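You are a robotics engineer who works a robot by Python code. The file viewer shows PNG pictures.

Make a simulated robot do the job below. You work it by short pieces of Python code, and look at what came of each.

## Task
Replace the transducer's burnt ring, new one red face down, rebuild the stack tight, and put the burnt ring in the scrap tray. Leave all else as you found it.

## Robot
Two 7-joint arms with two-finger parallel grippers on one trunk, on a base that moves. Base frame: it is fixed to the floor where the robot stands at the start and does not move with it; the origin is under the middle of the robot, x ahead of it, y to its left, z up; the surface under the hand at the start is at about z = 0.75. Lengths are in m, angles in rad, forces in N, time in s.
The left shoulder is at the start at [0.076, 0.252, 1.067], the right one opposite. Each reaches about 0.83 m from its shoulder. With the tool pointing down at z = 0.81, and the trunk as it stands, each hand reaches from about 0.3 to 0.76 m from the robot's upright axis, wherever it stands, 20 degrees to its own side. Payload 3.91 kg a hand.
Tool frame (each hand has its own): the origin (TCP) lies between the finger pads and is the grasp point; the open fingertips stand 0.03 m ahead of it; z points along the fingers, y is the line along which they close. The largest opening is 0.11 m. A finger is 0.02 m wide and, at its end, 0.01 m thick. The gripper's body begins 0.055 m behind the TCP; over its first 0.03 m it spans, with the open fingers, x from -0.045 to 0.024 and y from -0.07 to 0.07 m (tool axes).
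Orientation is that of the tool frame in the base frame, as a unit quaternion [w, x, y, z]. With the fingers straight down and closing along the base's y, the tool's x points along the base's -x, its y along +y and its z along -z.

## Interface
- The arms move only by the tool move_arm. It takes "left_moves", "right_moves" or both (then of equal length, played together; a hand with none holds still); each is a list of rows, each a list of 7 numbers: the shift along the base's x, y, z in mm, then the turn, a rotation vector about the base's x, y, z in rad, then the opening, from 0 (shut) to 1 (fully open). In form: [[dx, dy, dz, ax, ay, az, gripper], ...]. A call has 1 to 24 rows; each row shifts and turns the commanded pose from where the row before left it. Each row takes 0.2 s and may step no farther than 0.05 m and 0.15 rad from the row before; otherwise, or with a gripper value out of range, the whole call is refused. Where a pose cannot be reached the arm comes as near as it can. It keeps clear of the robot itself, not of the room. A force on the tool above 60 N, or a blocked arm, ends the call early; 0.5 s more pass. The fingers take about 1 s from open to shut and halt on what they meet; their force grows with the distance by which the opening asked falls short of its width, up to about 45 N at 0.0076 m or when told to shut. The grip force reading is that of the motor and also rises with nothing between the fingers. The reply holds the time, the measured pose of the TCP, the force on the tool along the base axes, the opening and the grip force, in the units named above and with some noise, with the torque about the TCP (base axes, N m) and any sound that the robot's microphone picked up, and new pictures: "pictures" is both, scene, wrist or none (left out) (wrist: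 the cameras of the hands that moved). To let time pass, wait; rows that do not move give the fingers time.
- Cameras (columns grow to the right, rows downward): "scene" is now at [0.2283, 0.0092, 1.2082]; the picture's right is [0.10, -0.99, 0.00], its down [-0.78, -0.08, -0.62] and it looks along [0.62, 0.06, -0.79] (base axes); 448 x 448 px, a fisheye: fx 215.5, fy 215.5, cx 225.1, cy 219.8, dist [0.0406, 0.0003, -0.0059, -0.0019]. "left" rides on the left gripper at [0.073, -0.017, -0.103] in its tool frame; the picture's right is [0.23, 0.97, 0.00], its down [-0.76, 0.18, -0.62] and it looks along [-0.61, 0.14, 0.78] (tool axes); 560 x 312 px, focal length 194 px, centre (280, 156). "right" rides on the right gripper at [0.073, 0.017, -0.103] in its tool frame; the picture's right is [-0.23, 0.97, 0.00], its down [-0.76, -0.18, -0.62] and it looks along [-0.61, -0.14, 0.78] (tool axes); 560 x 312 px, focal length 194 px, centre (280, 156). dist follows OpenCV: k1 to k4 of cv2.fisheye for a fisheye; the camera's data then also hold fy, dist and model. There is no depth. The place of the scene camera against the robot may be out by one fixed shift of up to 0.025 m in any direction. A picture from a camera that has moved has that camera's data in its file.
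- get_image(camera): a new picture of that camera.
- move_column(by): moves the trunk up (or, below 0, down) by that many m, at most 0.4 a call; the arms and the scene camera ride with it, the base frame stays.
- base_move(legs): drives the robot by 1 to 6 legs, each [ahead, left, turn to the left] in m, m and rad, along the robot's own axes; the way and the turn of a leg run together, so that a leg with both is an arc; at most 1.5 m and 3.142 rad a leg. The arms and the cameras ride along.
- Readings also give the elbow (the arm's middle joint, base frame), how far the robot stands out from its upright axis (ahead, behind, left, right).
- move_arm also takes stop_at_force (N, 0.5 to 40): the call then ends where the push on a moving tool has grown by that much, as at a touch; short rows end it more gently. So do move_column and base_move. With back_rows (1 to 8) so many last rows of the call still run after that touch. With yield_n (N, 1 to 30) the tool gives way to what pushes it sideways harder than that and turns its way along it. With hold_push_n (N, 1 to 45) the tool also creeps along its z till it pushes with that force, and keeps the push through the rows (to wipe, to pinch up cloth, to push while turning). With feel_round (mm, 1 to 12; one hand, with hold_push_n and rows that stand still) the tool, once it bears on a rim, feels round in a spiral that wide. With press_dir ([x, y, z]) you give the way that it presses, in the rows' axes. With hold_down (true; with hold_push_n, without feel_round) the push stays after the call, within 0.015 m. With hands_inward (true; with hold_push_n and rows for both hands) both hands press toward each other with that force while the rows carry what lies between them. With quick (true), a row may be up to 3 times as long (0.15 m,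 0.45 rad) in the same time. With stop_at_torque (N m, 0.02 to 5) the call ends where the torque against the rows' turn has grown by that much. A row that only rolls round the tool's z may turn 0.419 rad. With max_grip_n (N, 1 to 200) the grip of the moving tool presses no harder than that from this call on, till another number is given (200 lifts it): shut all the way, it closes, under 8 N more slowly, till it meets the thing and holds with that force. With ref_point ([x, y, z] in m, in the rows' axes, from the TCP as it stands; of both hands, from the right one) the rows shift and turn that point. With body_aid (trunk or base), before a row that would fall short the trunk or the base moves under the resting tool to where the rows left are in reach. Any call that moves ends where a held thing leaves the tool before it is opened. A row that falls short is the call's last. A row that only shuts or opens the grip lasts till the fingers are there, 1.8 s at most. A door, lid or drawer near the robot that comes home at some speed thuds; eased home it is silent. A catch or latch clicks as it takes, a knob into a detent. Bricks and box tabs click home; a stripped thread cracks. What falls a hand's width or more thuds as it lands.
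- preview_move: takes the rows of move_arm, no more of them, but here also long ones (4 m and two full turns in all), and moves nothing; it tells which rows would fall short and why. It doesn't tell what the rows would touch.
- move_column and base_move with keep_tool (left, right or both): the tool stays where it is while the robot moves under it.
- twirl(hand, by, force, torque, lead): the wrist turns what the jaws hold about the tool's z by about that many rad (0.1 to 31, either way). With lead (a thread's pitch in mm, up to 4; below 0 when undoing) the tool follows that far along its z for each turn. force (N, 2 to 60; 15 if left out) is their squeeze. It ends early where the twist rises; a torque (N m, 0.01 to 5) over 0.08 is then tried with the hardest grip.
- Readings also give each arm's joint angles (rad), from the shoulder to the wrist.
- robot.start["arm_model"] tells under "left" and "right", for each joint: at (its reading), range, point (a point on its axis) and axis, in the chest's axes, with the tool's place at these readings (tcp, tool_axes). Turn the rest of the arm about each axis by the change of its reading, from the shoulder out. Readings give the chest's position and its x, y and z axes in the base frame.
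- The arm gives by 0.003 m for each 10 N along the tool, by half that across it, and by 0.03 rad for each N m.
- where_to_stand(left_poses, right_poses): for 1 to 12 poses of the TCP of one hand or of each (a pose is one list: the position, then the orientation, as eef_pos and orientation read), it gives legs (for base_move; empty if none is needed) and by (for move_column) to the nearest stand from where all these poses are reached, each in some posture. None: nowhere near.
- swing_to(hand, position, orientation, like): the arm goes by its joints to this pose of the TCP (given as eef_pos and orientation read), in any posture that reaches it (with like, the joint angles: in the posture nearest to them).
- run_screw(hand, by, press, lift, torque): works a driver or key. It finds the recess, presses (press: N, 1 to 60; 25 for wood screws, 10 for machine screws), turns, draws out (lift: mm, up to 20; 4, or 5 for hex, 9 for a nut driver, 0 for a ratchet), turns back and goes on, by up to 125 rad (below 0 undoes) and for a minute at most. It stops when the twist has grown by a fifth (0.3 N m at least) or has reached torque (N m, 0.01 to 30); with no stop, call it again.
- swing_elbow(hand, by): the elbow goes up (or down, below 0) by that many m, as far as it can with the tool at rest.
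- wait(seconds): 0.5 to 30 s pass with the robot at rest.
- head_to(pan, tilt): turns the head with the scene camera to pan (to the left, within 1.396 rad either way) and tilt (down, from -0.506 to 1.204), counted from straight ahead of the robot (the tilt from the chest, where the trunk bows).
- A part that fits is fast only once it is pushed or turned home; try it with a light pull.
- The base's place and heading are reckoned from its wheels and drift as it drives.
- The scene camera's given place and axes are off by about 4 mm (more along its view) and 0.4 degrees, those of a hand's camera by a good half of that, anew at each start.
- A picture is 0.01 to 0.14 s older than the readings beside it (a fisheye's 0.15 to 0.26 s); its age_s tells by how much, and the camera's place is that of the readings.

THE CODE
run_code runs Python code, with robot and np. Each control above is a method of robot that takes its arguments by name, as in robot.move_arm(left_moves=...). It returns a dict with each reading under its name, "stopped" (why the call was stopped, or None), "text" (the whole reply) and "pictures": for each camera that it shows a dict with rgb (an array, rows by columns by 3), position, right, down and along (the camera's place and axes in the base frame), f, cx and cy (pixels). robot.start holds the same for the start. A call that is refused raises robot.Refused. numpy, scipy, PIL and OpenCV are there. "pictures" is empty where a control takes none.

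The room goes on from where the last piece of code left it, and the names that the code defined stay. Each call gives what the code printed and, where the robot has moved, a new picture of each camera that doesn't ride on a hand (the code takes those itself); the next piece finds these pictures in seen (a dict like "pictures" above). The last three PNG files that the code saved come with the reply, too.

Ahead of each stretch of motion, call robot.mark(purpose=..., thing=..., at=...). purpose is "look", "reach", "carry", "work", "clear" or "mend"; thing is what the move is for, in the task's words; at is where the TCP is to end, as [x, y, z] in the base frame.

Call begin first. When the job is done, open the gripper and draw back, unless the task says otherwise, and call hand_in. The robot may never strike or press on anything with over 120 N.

Request:
begin()

```text
The code runs in /workdir/runs/start0.
time: 0.0
left_eef_pos: [0.4536, 0.3164, 1.0893]
left_orientation: [0.0, 0.0, 1.0, 0.0]
left_wrist_force: [-0.7, -0.6, 0.4]
left_wrist_torque: [-0.01, 0.01, -0.01]
left_gripper_width: 0.1102
left_finger_force: 0.2
left_joint angles: [0.134, 2.311, 0.695, 1.833, 2.246, -1.524, 0.656]
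left_elbow: [0.1935, 0.4844, 1.2758]
right_eef_pos: [0.4806, -0.1277, 0.9901]
right_orientation: [0.0, -0.001, 1.0, 0.0]
right_wrist_force: [0.1, -0.3, 0.1]
right_wrist_torque: [-0.03, 0.01, 0.0]
right_gripper_width: 0.1099
right_finger_force: 0.2
right_joint angles: [2.025, 0.499, -1.091, 1.827, -1.552, 2.011, -1.833]
right_elbow: [0.3818, -0.3883, 1.0496]
trunk travel left (down, up): [-0.33, 0.184]
robot x, y, heading: [0.0001, -0.0033, -0.004]
stands out: [0.527, 0.31, 0.566, 0.461]
chest position: [0.0584, -0.0002, 1.0782]
chest axes: [[0.8485, 0.0, -0.5292], [0.0, 1.0, 0.0], [0.5292, 0.0, 0.8485]]
head pan, tilt: [0.101, 0.904]
at 0 s; pictures: scene
```

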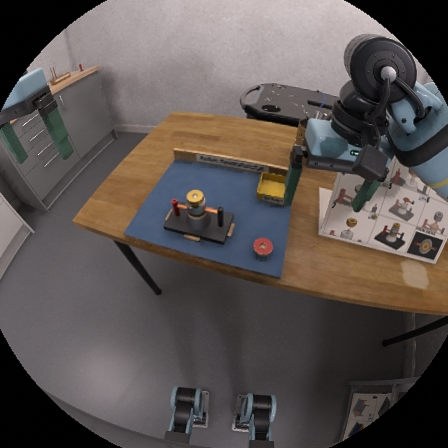

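```python
from PIL import Image
import cv2, json
print(robot.start.keys())
print(robot.start['arm_model'])
def save(p,name,scale=2,crop=None):
    im=p['rgb'] if isinstance(p,dict) else p
    im=np.asarray(im).astype(np.uint8)
    if crop: im=im[crop[1]:crop[3],crop[0]:crop[2]]
    Image.fromarray(im).resize((int(im.shape[1]*scale),int(im.shape[0]*scale)),Image.LANCZOS).save(name)
P={}
for c in ['scene','left','right']:
    r=robot.get_image(camera=c)
    p=r['pictures'][c]; P[c]=p
    print(c,{k:v for k,v in p.items() if k!='rgb'})
    save(p,c+'.png',2.5)
```

```text
dict_keys(['stopped', 'text', 'time', 'left_eef_pos', 'left_orientation', 'left_wrist_force', 'left_wrist_torque', 'left_gripper_width', 'left_finger_force', 'left_joint angles', 'left_elbow', 'right_eef_pos', 'right_orientation', 'right_wrist_force', 'right_wrist_torque', 'right_gripper_width', 'right_finger_force', 'right_joint angles', 'right_elbow', 'trunk travel left (down, up)', 'robot x, y, heading', 'stands out', 'chest position', 'chest axes', 'head pan, tilt', 'pictures', 'arm_model'])
{'left': {'at': [0.13474, 2.31151, 0.69551, 1.83225, 2.24589, -1.5235, 0.65555], 'range': [[-1.15192, 2.96706], [-0.40143, 2.56563], [-2.56563, 2.56563], [0.03491, 2.51327], [-2.86234, 2.86234], [-2.00713, 2.00713], [-3.00197, 3.00197]], 'point': [[0.02, 0.182, 0.0], [0.02, 0.252, 0.0], [0.0109, 0.3257, 0.0668], [0.0107, 0.4846, 0.2397], [0.082, 0.4429, 0.3008], [0.2276, 0.3157, 0.3801], [0.2568, 0.3157, 0.3334]], 'axis': [[0.0, -1.0, 0.0], [0.9909, 0.0, 0.1344], [0.0907, -0.738, -0.6687], [0.7111, 0.5181, -0.4753], [-0.697, 0.6084, -0.3795], [-0.5167, -0.7931, -0.3226], [-0.5296, 0.0, 0.8483]], 'slides': [False, False, False, False, False, False, False], 'tcp': [0.3283, 0.3157, 0.2189], 'tool_axes': [[-0.8483, -0.0006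, -0.5296], [-0.0005, 1.0, -0.0003], [0.5296, 0.0, -0.8483]]}, 'right': {'at': [2.02528, 0.49934, -1.09083, 1.82666, -1.55212, 2.00992, -1.83242], 'range': [[-1.15192, 2.96706], [-0.40143, 2.56563], [-2.56563, 2.56563], [0.03491, 2.51327], [-2.86234, 2.86234], [-2.00713, 2.00713], [-3.00197, 3.00197]], 'point': [[0.02, -0.182, 0.0], [0.02, -0.252, 0.0], [0.0988, -0.2998, 0.0385], [0.2879, -0.388, 0.1463], [0.3095, -0.31, 0.2097], [0.3039, -0.1273, 0.3108], [0.3331, -0.1273, 0.2642]], 'axis': [[0.0, -1.0, 0.0], [0.4391, 0.0, -0.8985], [0.7888, -0.4788, 0.3855], [-0.5881, -0.4054, 0.6999], [-0.0267, 0.8746, 0.4842], [-0.8192, 0.2585, -0.512], [0.5299, -0.0005, -0.8481]], 'slides': [False, False, False, False, False, False, False], 'tcp': [0.4046, -0.1274, 0.1497], 'tool_axes': [[-0.8481, -0.0003, -0.5299], [0.0, 1.0, -0.0005], [0.5299, -0.0005, -0.8481]]}}
scene {'position': array([0.2283, 0.0092, 1.2082]), 'right': array([ 0.1003, -0.995 ,  0.    ]), 'down': array([-0.782 , -0.0788, -0.6182]), 'along': array([ 0.6151,  0.062 , -0.786 ]), 'f': 215.5, 'cx': 225.1, 'cy': 219.8, 'fy': 215.5, 'dist': array([ 0.0406,  0.0003, -0.0059, -0.0019]), 'model': 'fisheye', 'age_s': 0.172}
left {'position': array([0.3807, 0.2989, 1.193 ]), 'right': array([-2.274e-01,  9.738e-01,  2.000e-04]), 'down': array([0.7608, 0.1776, 0.6241]), 'along': array([ 0.6078,  0.1421, -0.7813]), 'f': 193.8, 'cx': 280.0, 'cy': 156.0, 'age_s': 0.049}
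right {'position': array([ 0.4085, -0.111 ,  1.0931]), 'right': array([ 2.282e-01,  9.736e-01, -8.000e-04]), 'down': array([ 0.7615, -0.178 ,  0.6231]), 'along': array([ 0.6066, -0.1427, -0.7821]), 'f': 193.8, 'cx': 280.0, 'cy': 156.0, 'age_s': 0.034}
at 0 s; pictures: scene.png, left.png, right.png
```

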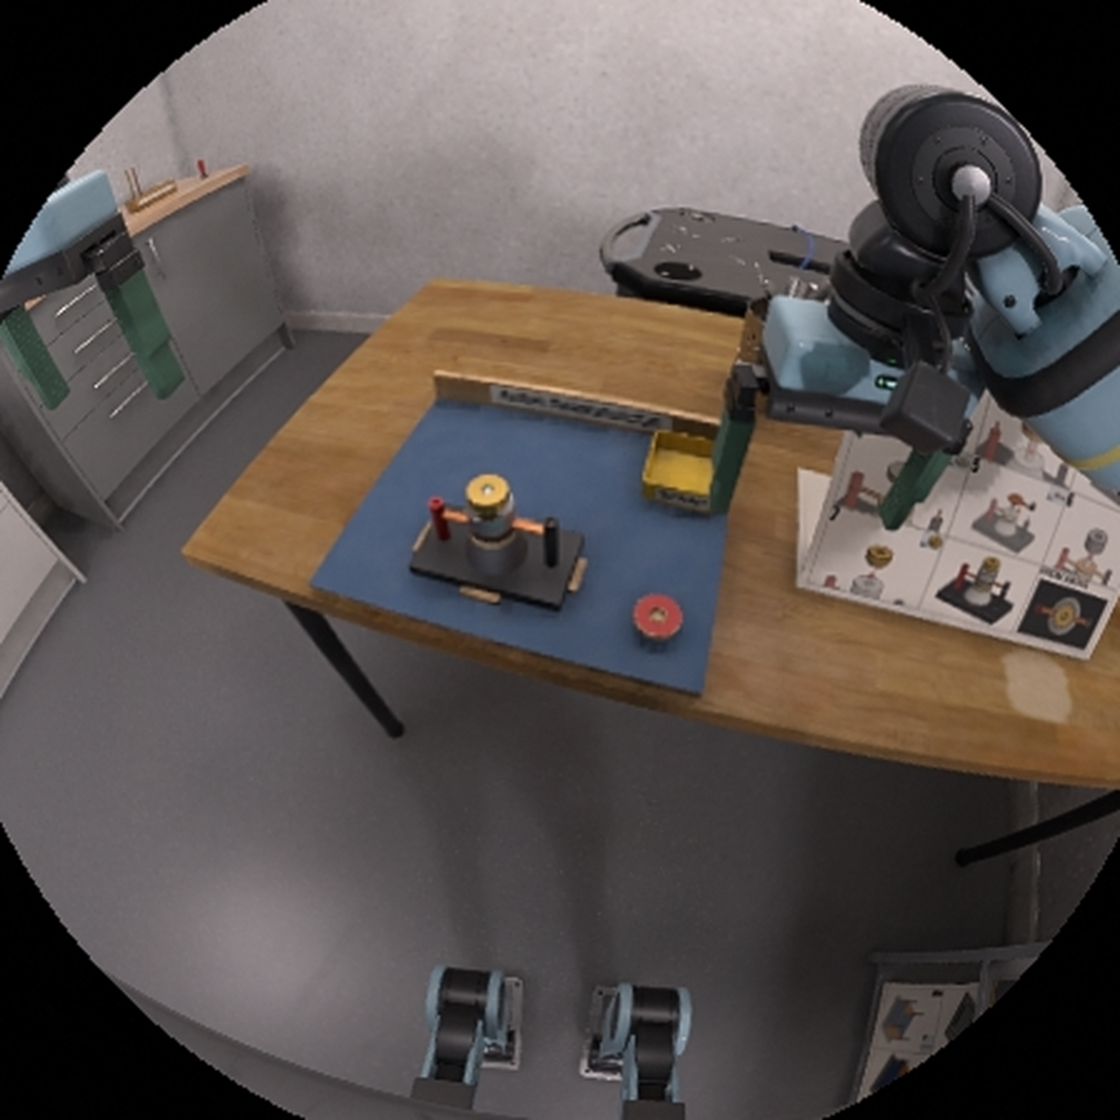

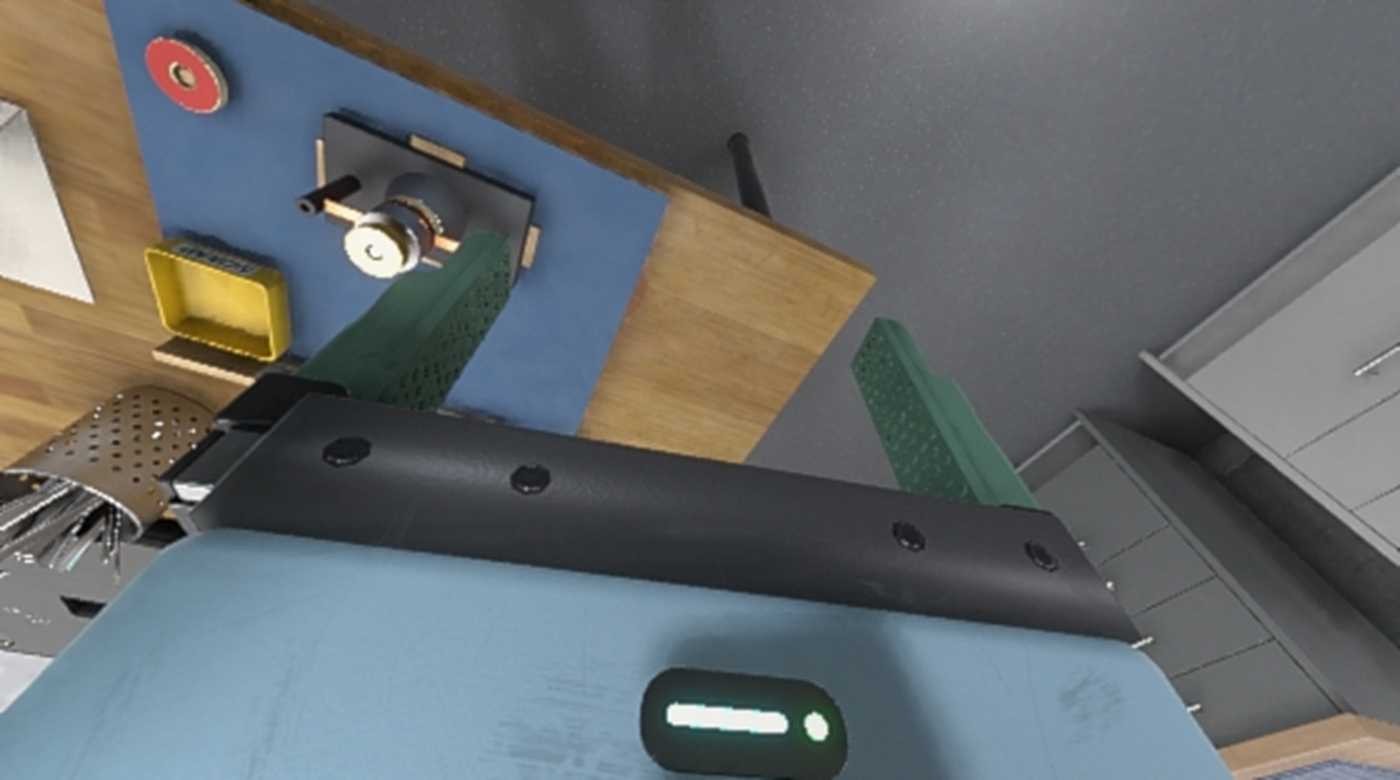

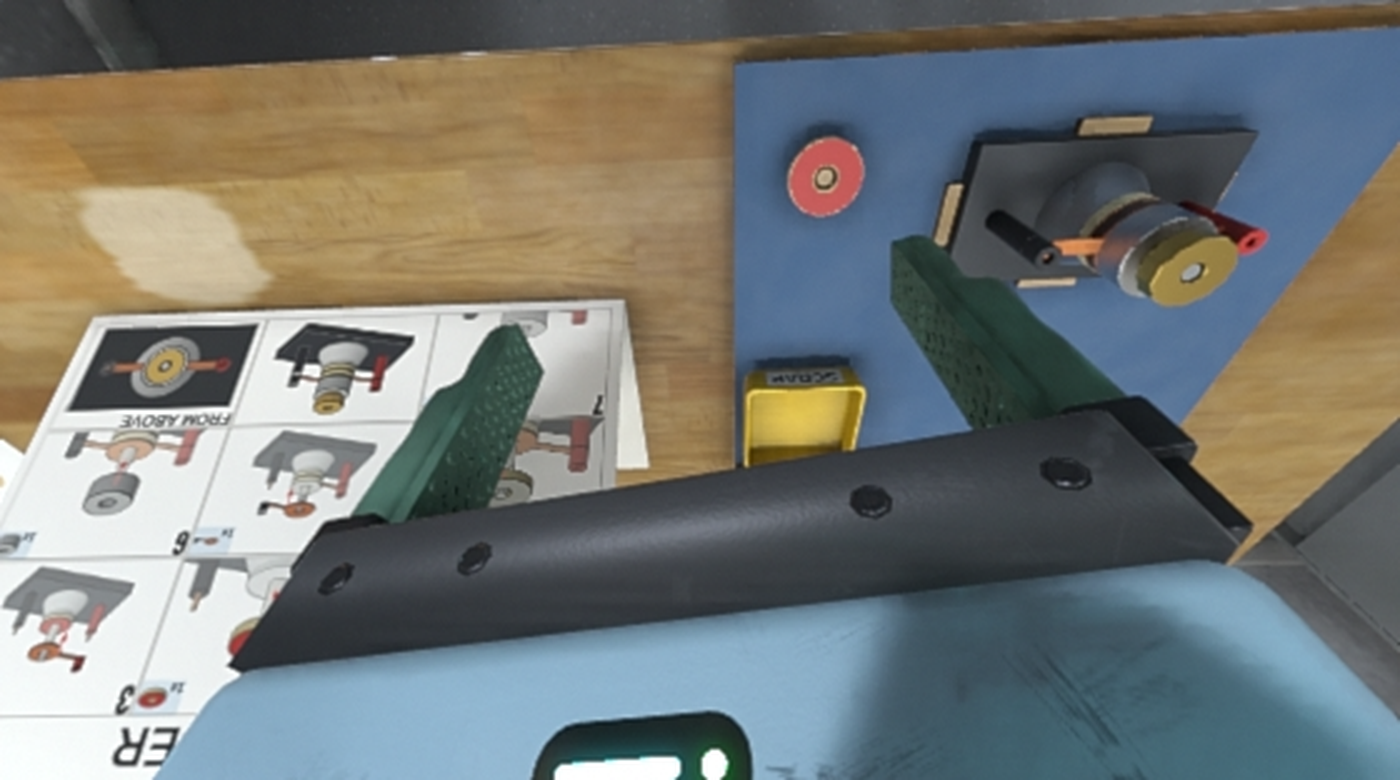

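```python
def avg(c,n=6):
    ims=[]
    for i in range(n):
        p=robot.get_image(camera=c)['pictures'][c]; ims.append(p['rgb'].astype(float))
    p=dict(p); p['rgb']=np.mean(ims,0)
    return p
for c in P: P[c]=avg(c)
def saver(p,name,scale=2,crop=None):
    im=np.asarray(p['rgb']).astype(np.uint8)
    if crop: im=im[crop[1]:crop[3],crop[0]:crop[2]]
    save(im[::-1,::-1],name,scale)
saver(P['right'],'a.png',5,(0,110,270,312))
save(P['scene'],'b.png',8,(150,140,300,270))
save(P['scene'],'c.png',8,(310,140,448,270))
```

```text
at 0 s; pictures: a.png, b.png, c.png
```

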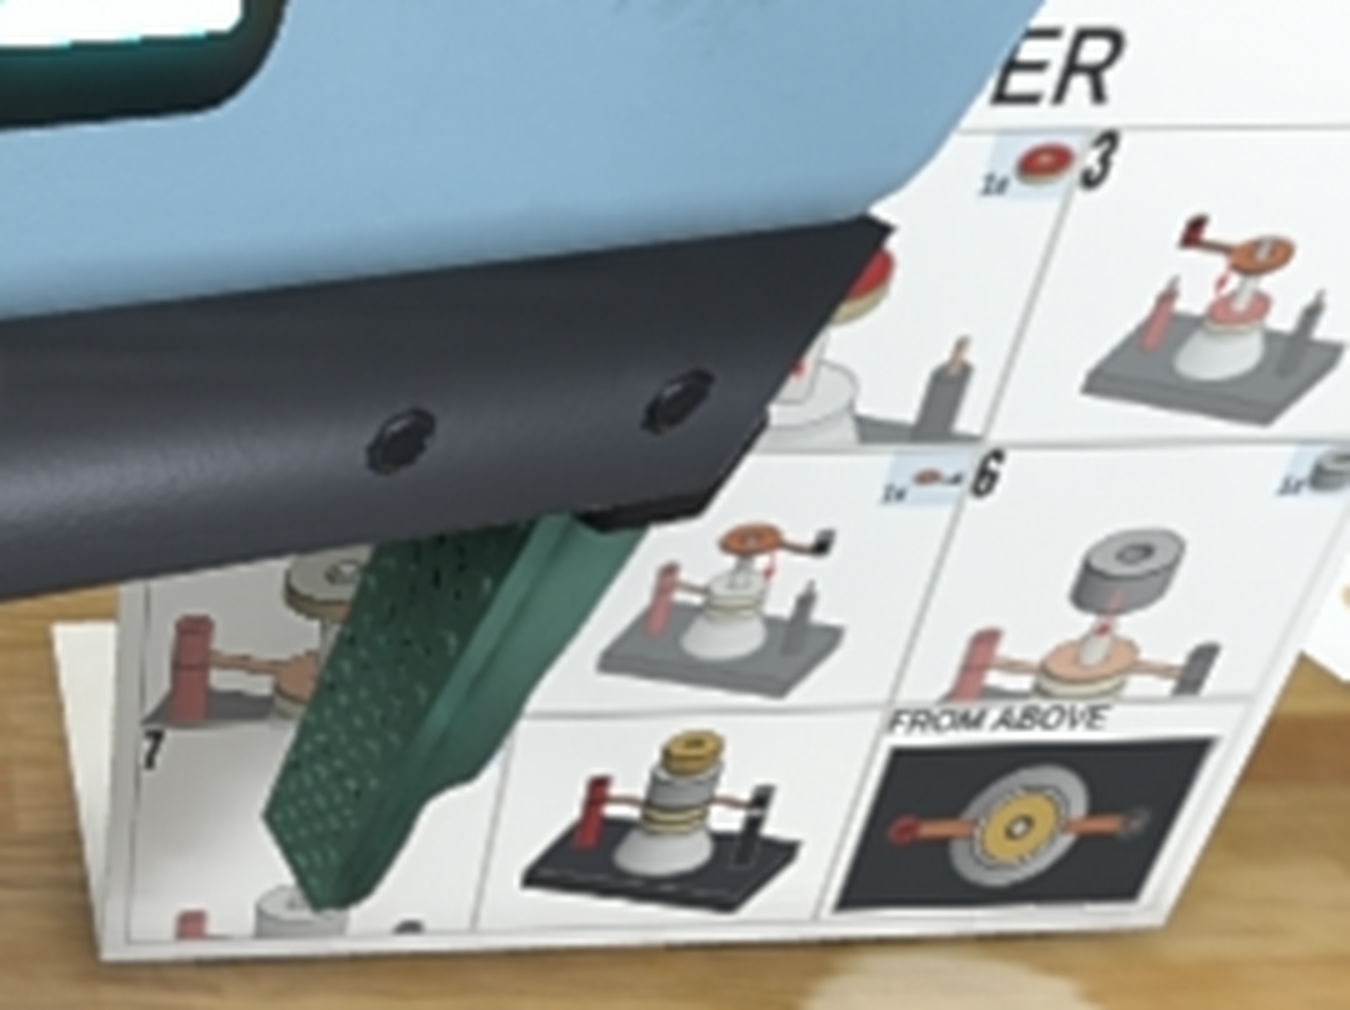

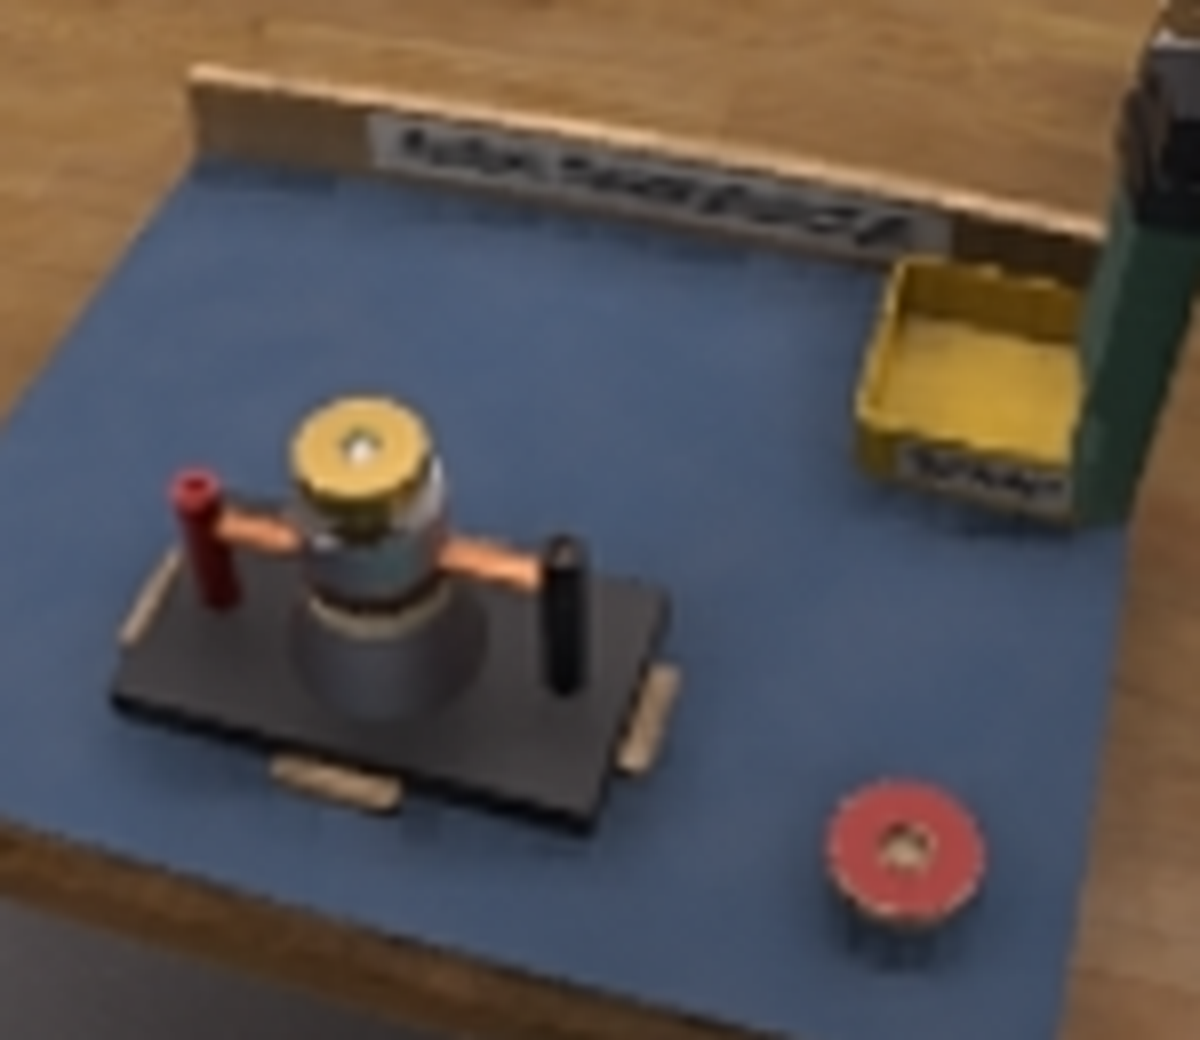

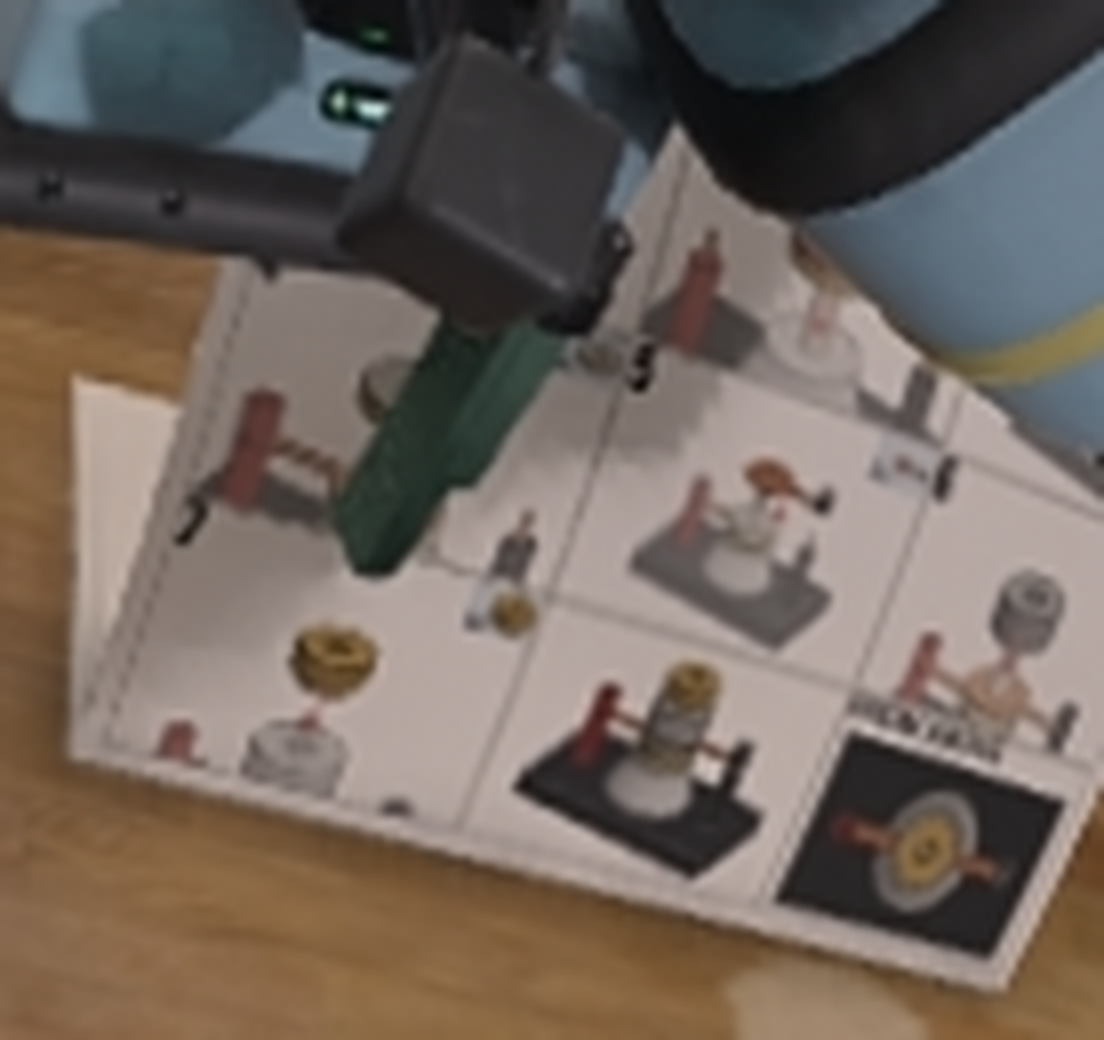

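```python
from scipy.spatial.transform import Rotation as Rot
from scipy.optimize import least_squares
from PIL import ImageDraw
def ray(p,u,v):
    x=(u-p['cx'])/p['f']; y=(v-p['cy'])/p.get('fy',p['f'])
    if p.get('model')=='fisheye':
        td=np.hypot(x,y); th=td; k=p['dist']
        for i in range(20):
            th=td/(1+k[0]*th**2+k[1]*th**4+k[2]*th**6+k[3]*th**8)
        d=np.array([x/td*np.sin(th),y/td*np.sin(th),np.cos(th)])
    else: d=np.array([x,y,1.])
    d=d[0]*np.array(p['right'])+d[1]*np.array(p['down'])+d[2]*np.array(p['along'])
    return np.array(p['position']),d/np.linalg.norm(d)
def proj(p,X):
    X=np.atleast_2d(X)-np.array(p['position'])
    x=X@np.array(p['right']);y=X@np.array(p['down']);z=X@np.array(p['along'])
    if p.get('model')=='fisheye':
        r=np.hypot(x,y);th=np.arctan2(r,z);k=p['dist']
        td=th*(1+k[0]*th**2+k[1]*th**4+k[2]*th**6+k[3]*th**8)
        return np.c_[p['cx']+p['f']*td*x/r,p['cy']+p['fy']*td*y/r]
    return np.c_[p['cx']+p['f']*x/z,p['cy']+p['f']*y/z]
def onz(p,u,v,z):
    o,d=ray(p,u,v); return o+d*(z-o[2])/d[2]
def tri(obs):
    A=np.zeros((3,3));b=np.zeros(3);R=[]
    for p,u,v in obs:
        o,d=ray(p,u,v);M=np.eye(3)-np.outer(d,d);A+=M;b+=M@o;R.append((M,o))
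    X=np.linalg.solve(A,b)
    return X,[round(float(np.linalg.norm(M@(X-o)))*1000,1) for M,o in R]
def zoom(p,name,crop,scale=8,step=10,over=None,gamma=1.0):
    im=np.asarray(p['rgb']).astype(float)[crop[1]:crop[3],crop[0]:crop[2]]
    im=(255*(im/255)**gamma).astype(np.uint8)
    I=Image.fromarray(im).resize((im.shape[1]*scale,im.shape[0]*scale),Image.BICUBIC)
    d=ImageDraw.Draw(I)
    for u in range((crop[0]//step+1)*step,crop[2],step):
        x=(u-crop[0]+.5)*scale; d.line([x,0,x,8],fill='white'); d.text((x+2,8),str(u),fill='white')
    for v in range((crop[1]//step+1)*step,crop[3],step):
        y=(v-crop[1]+.5)*scale; d.line([0,y,8,y],fill='white'); d.text((10,y-4),str(v),fill='white')
    if over is not None:
        for X in over:
            for u,v in proj(p,X):
                x=(u-crop[0]+.5)*scale;y=(v-crop[1]+.5)*scale
                d.ellipse([x-1,y-1,x+1,y+1],fill=(0,255,0))
    I.save(name)
zoom(P['right'],'a.png',(285,20,525,200),6)
zoom(P['left'],'b.png',(45,5,235,155),7)
zoom(P['scene'],'c.png',(155,180,285,270),10,gamma=0.7)
```

```text
at 0 s; pictures: a.png, b.png, c.png
```

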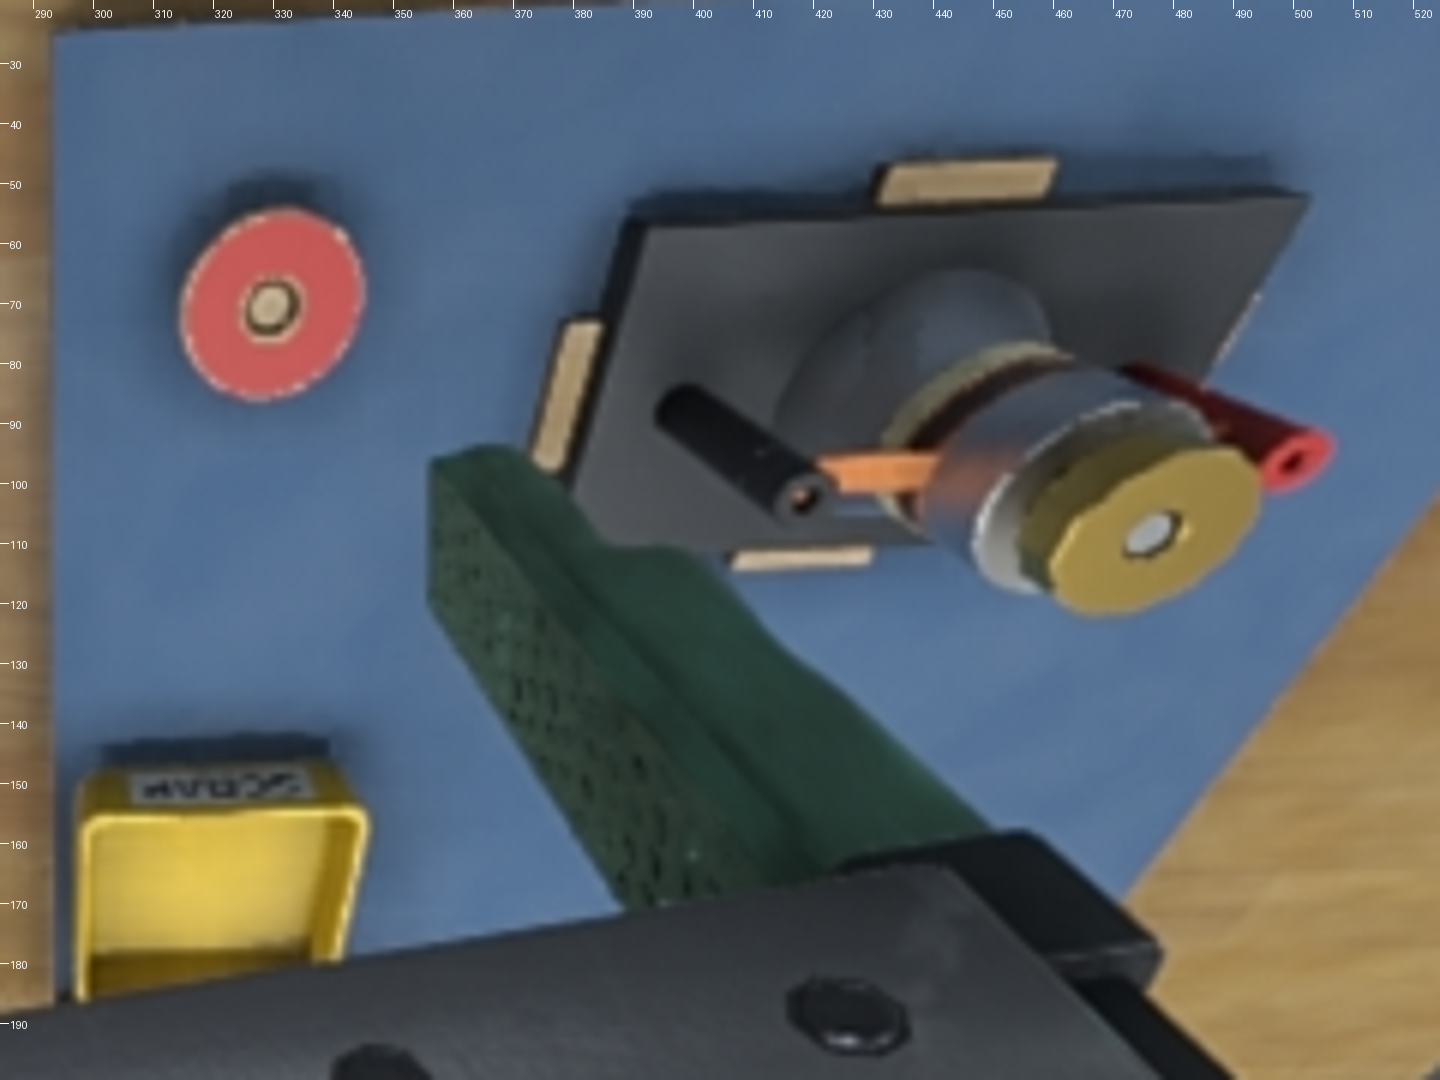

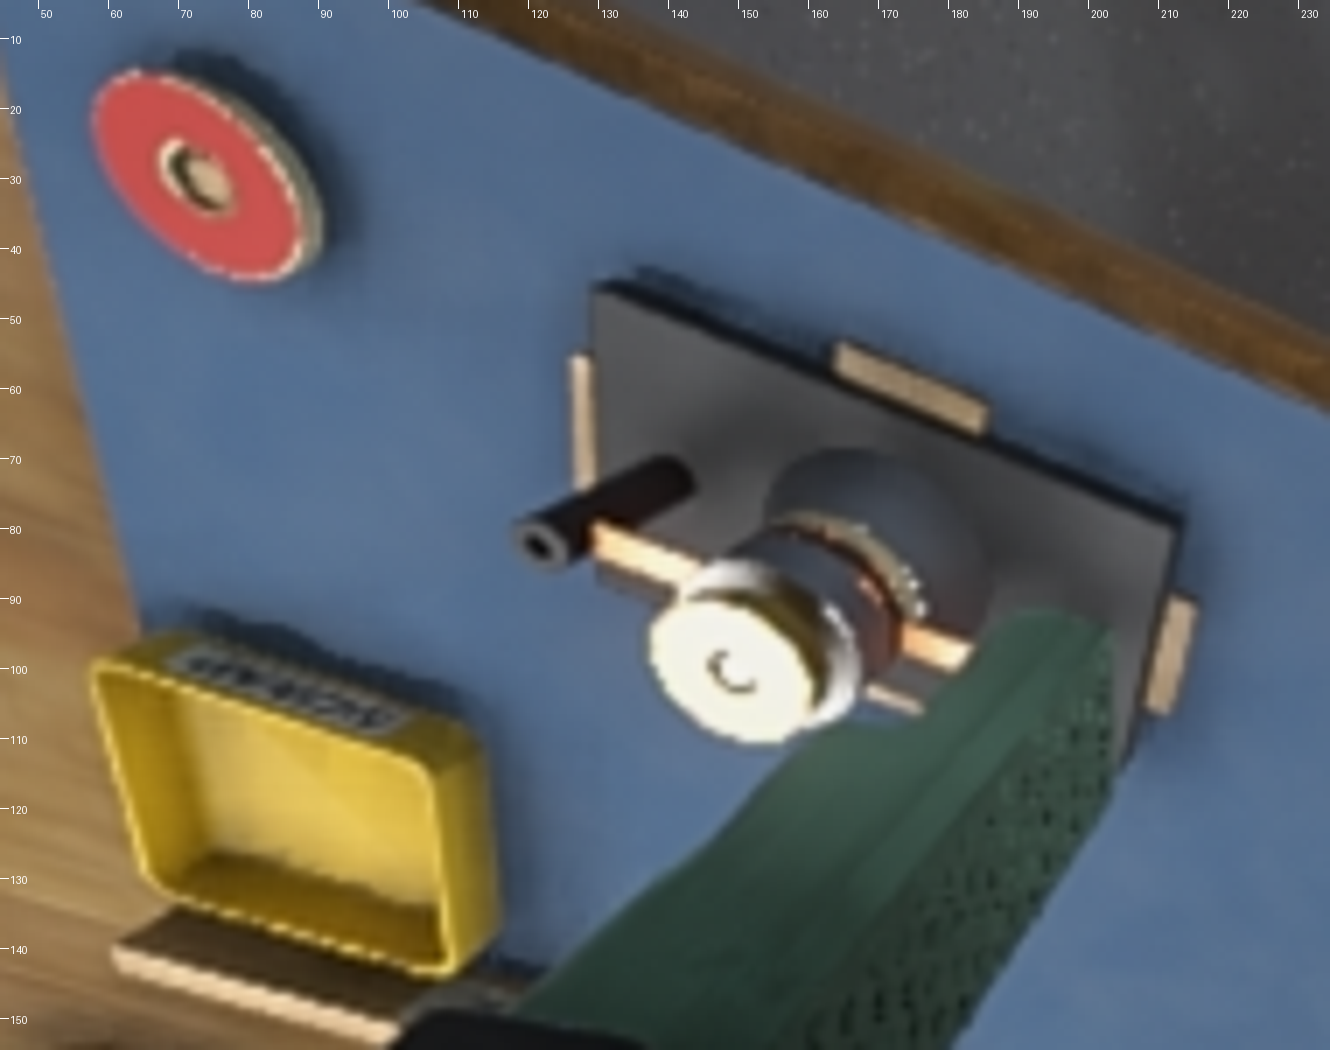

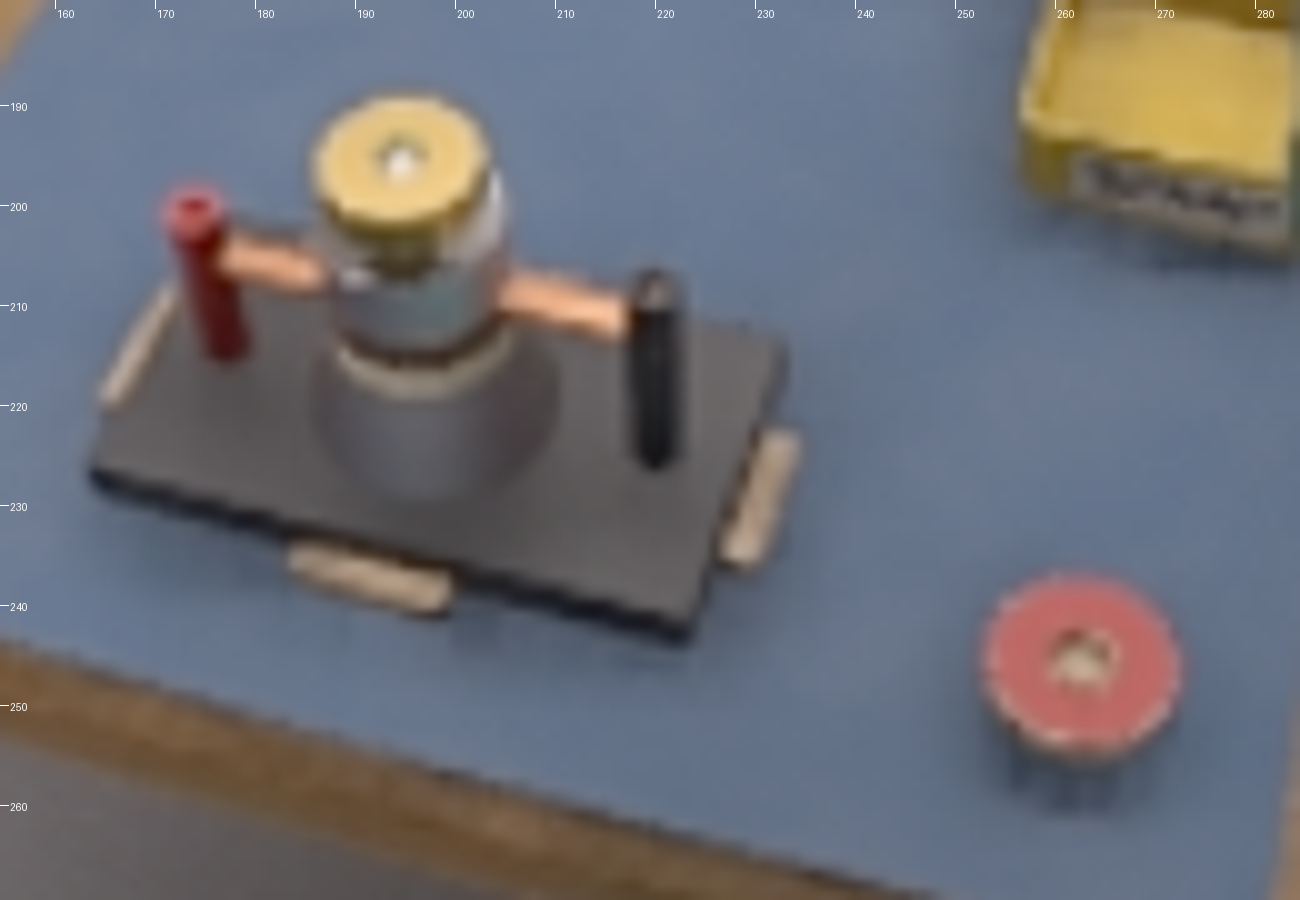

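```python
def z2p(x,y,crop,s): return crop[0]+x/s-.5, crop[1]+y/s-.5
cr=((285,20),6); cl=((45,5),7); cs=((155,180),10)
pts={
'nut':((1153,532),(733,671),(401,158)),
'black':((804,495),(541,543),(655,288)),
'red':((1291,460),None,(195,205)),
'ring':((272,305),(199,176),(1082,660)),
'plateFR':((648,228),(592,292),(692,622)),
'plateFL':((1309,197),(1177,526),(88,463)),
'trayFL':((367,815),(437,765),(1022,118)),
'cleatF':((967,180),(912,388),(370,578)),
'cleatR':((567,395),None,(760,497)),
}
for k,(r,l,s) in pts.items():
    obs=[(P['right'],*z2p(*r,*cr))]
    if l: obs.append((P['left'],*z2p(*l,*cl)))
    o2=obs+[(P['scene'],*z2p(*s,*cs))]
    print(k, (np.round(tri(obs)[0],4),tri(obs)[1]) if l else None, np.round(tri(o2)[0],4),tri(o2)[1])
print(robot.start['text'])
```

```text
nut (array([0.5665, 0.1055, 0.8649]), [0.3, 0.3]) [0.5652 0.1083 0.864 ] [3.0, 2.8, 5.2]
black (array([0.5558, 0.0488, 0.8394]), [0.5, 0.5]) [0.5547 0.0507 0.8379] [2.6, 2.3, 4.5]
red None [0.5864 0.1763 0.8166] [0.7, 0.7]
ring (array([ 0.5055, -0.0555,  0.778 ]), [0.9, 0.9]) [ 0.5043 -0.055   0.7749] [2.9, 2.4, 4.6]
plateFR (array([0.51  , 0.0364, 0.7773]), [0.3, 0.3]) [0.5082 0.0378 0.774 ] [2.4, 4.0, 6.0]
plateFL (array([0.5379, 0.1912, 0.7779]), [0.8, 0.8]) [0.536  0.1943 0.7766] [3.7, 3.4, 6.5]
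trayFL (array([ 0.667 , -0.0388,  0.791 ]), [3.0, 3.0]) [ 0.6664 -0.0375  0.7906] [3.9, 2.3, 2.5]
cleatF (array([0.5182, 0.1149, 0.7702]), [0.2, 0.2]) [0.5162 0.1175 0.7678] [3.1, 3.9, 6.6]
cleatR None [0.5569 0.029  0.7531] [1.8, 1.8]
time: 0.0
left_eef_pos: [0.4536, 0.3164, 1.0893]
left_orientation: [0.0, 0.0, 1.0, 0.0]
left_wrist_force: [-0.7, -0.6, 0.4]
left_wrist_torque: [-0.01, 0.01, -0.01]
left_gripper_width: 0.1102
left_finger_force: 0.2
left_joint angles: [0.134, 2.311, 0.695, 1.833, 2.246, -1.524, 0.656]
left_elbow: [0.1935, 0.4844, 1.2758]
right_eef_pos: [0.4806, -0.1277, 0.9901]
right_orientation: [0.0, -0.001, 1.0, 0.0]
right_wrist_force: [0.1, -0.3, 0.1]
right_wrist_torque: [-0.03, 0.01, 0.0]
right_gripper_width: 0.1099
right_finger_force: 0.2
right_joint angles: [2.025, 0.499, -1.091, 1.827, -1.552, 2.011, -1.833]
right_elbow: [0.3818, -0.3883, 1.0496]
trunk travel left (down, up): [-0.33, 0.184]
robot x, y, heading: [0.0001, -0.0033, -0.004]
stands out: [0.527, 0.31, 0.566, 0.461]
chest position: [0.0584, -0.0002, 1.0782]
chest axes: [[0.8485, 0.0, -0.5292], [0.0, 1.0, 0.0], [0.5292, 0.0, 0.8485]]
head pan, tilt: [0.101, 0.904]
at 0 s; pictures: none, as the robot has not moved
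```

```python
def circ(c,r,z=None,n=60,a0=0,a1=2*np.pi):
    a=np.linspace(a0,a1,n); z=c[2] if z is None else z
    return np.c_[c[0]+r*np.cos(a),c[1]+r*np.sin(a),np.full(n,z)]
# mat corners
X=tri([(P['right'],293.3,24.6),(P['scene'],280.2,277.3)]);print(X)
# scene camera shift
Xs=[];us=[]
for k,(r,l,s) in pts.items():
    if l and k!='trayFL':
        Xs.append(tri([(P['right'],*z2p(*r,*cr)),(P['left'],*z2p(*l,*cl))])[0]);us.append(z2p(*s,*cs))
Xs=np.array(Xs);us=np.array(us)
res=least_squares(lambda t:(proj(P['scene'],Xs-t)-us).ravel(),np.zeros(3));print(res.x,res.fun.round(1))
SH=res.x
def fixs(p):
    p=dict(p);p['position']=np.array(p['position'])+SH;return p
S0=fixs(P['scene'])
print('mat',tri([(P['right'],293.3,24.6),(S0,280.2,277.3)]),tri([(P['left'],266.8,78.5),(S0,124.6,233.5)]))
print('red',tri([(P['right'],*z2p(1291,460,*cr)),(S0,*z2p(195,205,*cs))]))
C=np.array([0.5665,0.1055]);RG=np.array([0.5055,-0.0555,0.778])
ov=[circ(C,.02,.865),circ(C,.0225,.85),circ(C,.0225,.825),circ(C,.0225,.81),circ(C,.03,.777),circ(RG,.0225),circ(RG,.007),circ([0.5558, 0.0488, 0.8394],.007)]
zoom(P['right'],'a.png',(285,20,525,200),6,over=ov)
zoom(P['left'],'b.png',(45,5,235,155),7,over=ov)
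zoom(S0,'c.png',(155,180,285,270),10,gamma=0.7,over=ov)
```

```text
(array([ 0.43837287, -0.09959645,  0.73742926]), [2.3, 2.3])
[ 0.01345319 -0.0036364  -0.00698699] [ 0.2  0.  -0.   0.1  0.2  0.4 -0.2 -0.5 -0.1  0.2  0.  -0.3]
mat (array([ 0.43797941, -0.09850639,  0.75828463]), [0.1, 0.1]) (array([0.51498906, 0.30089232, 0.75914764]), [0.0, 0.0])
red (array([0.57866728, 0.16279067, 0.83086643]), [0.7, 0.7])
at 0 s; pictures: a.png, b.png, c.png
```

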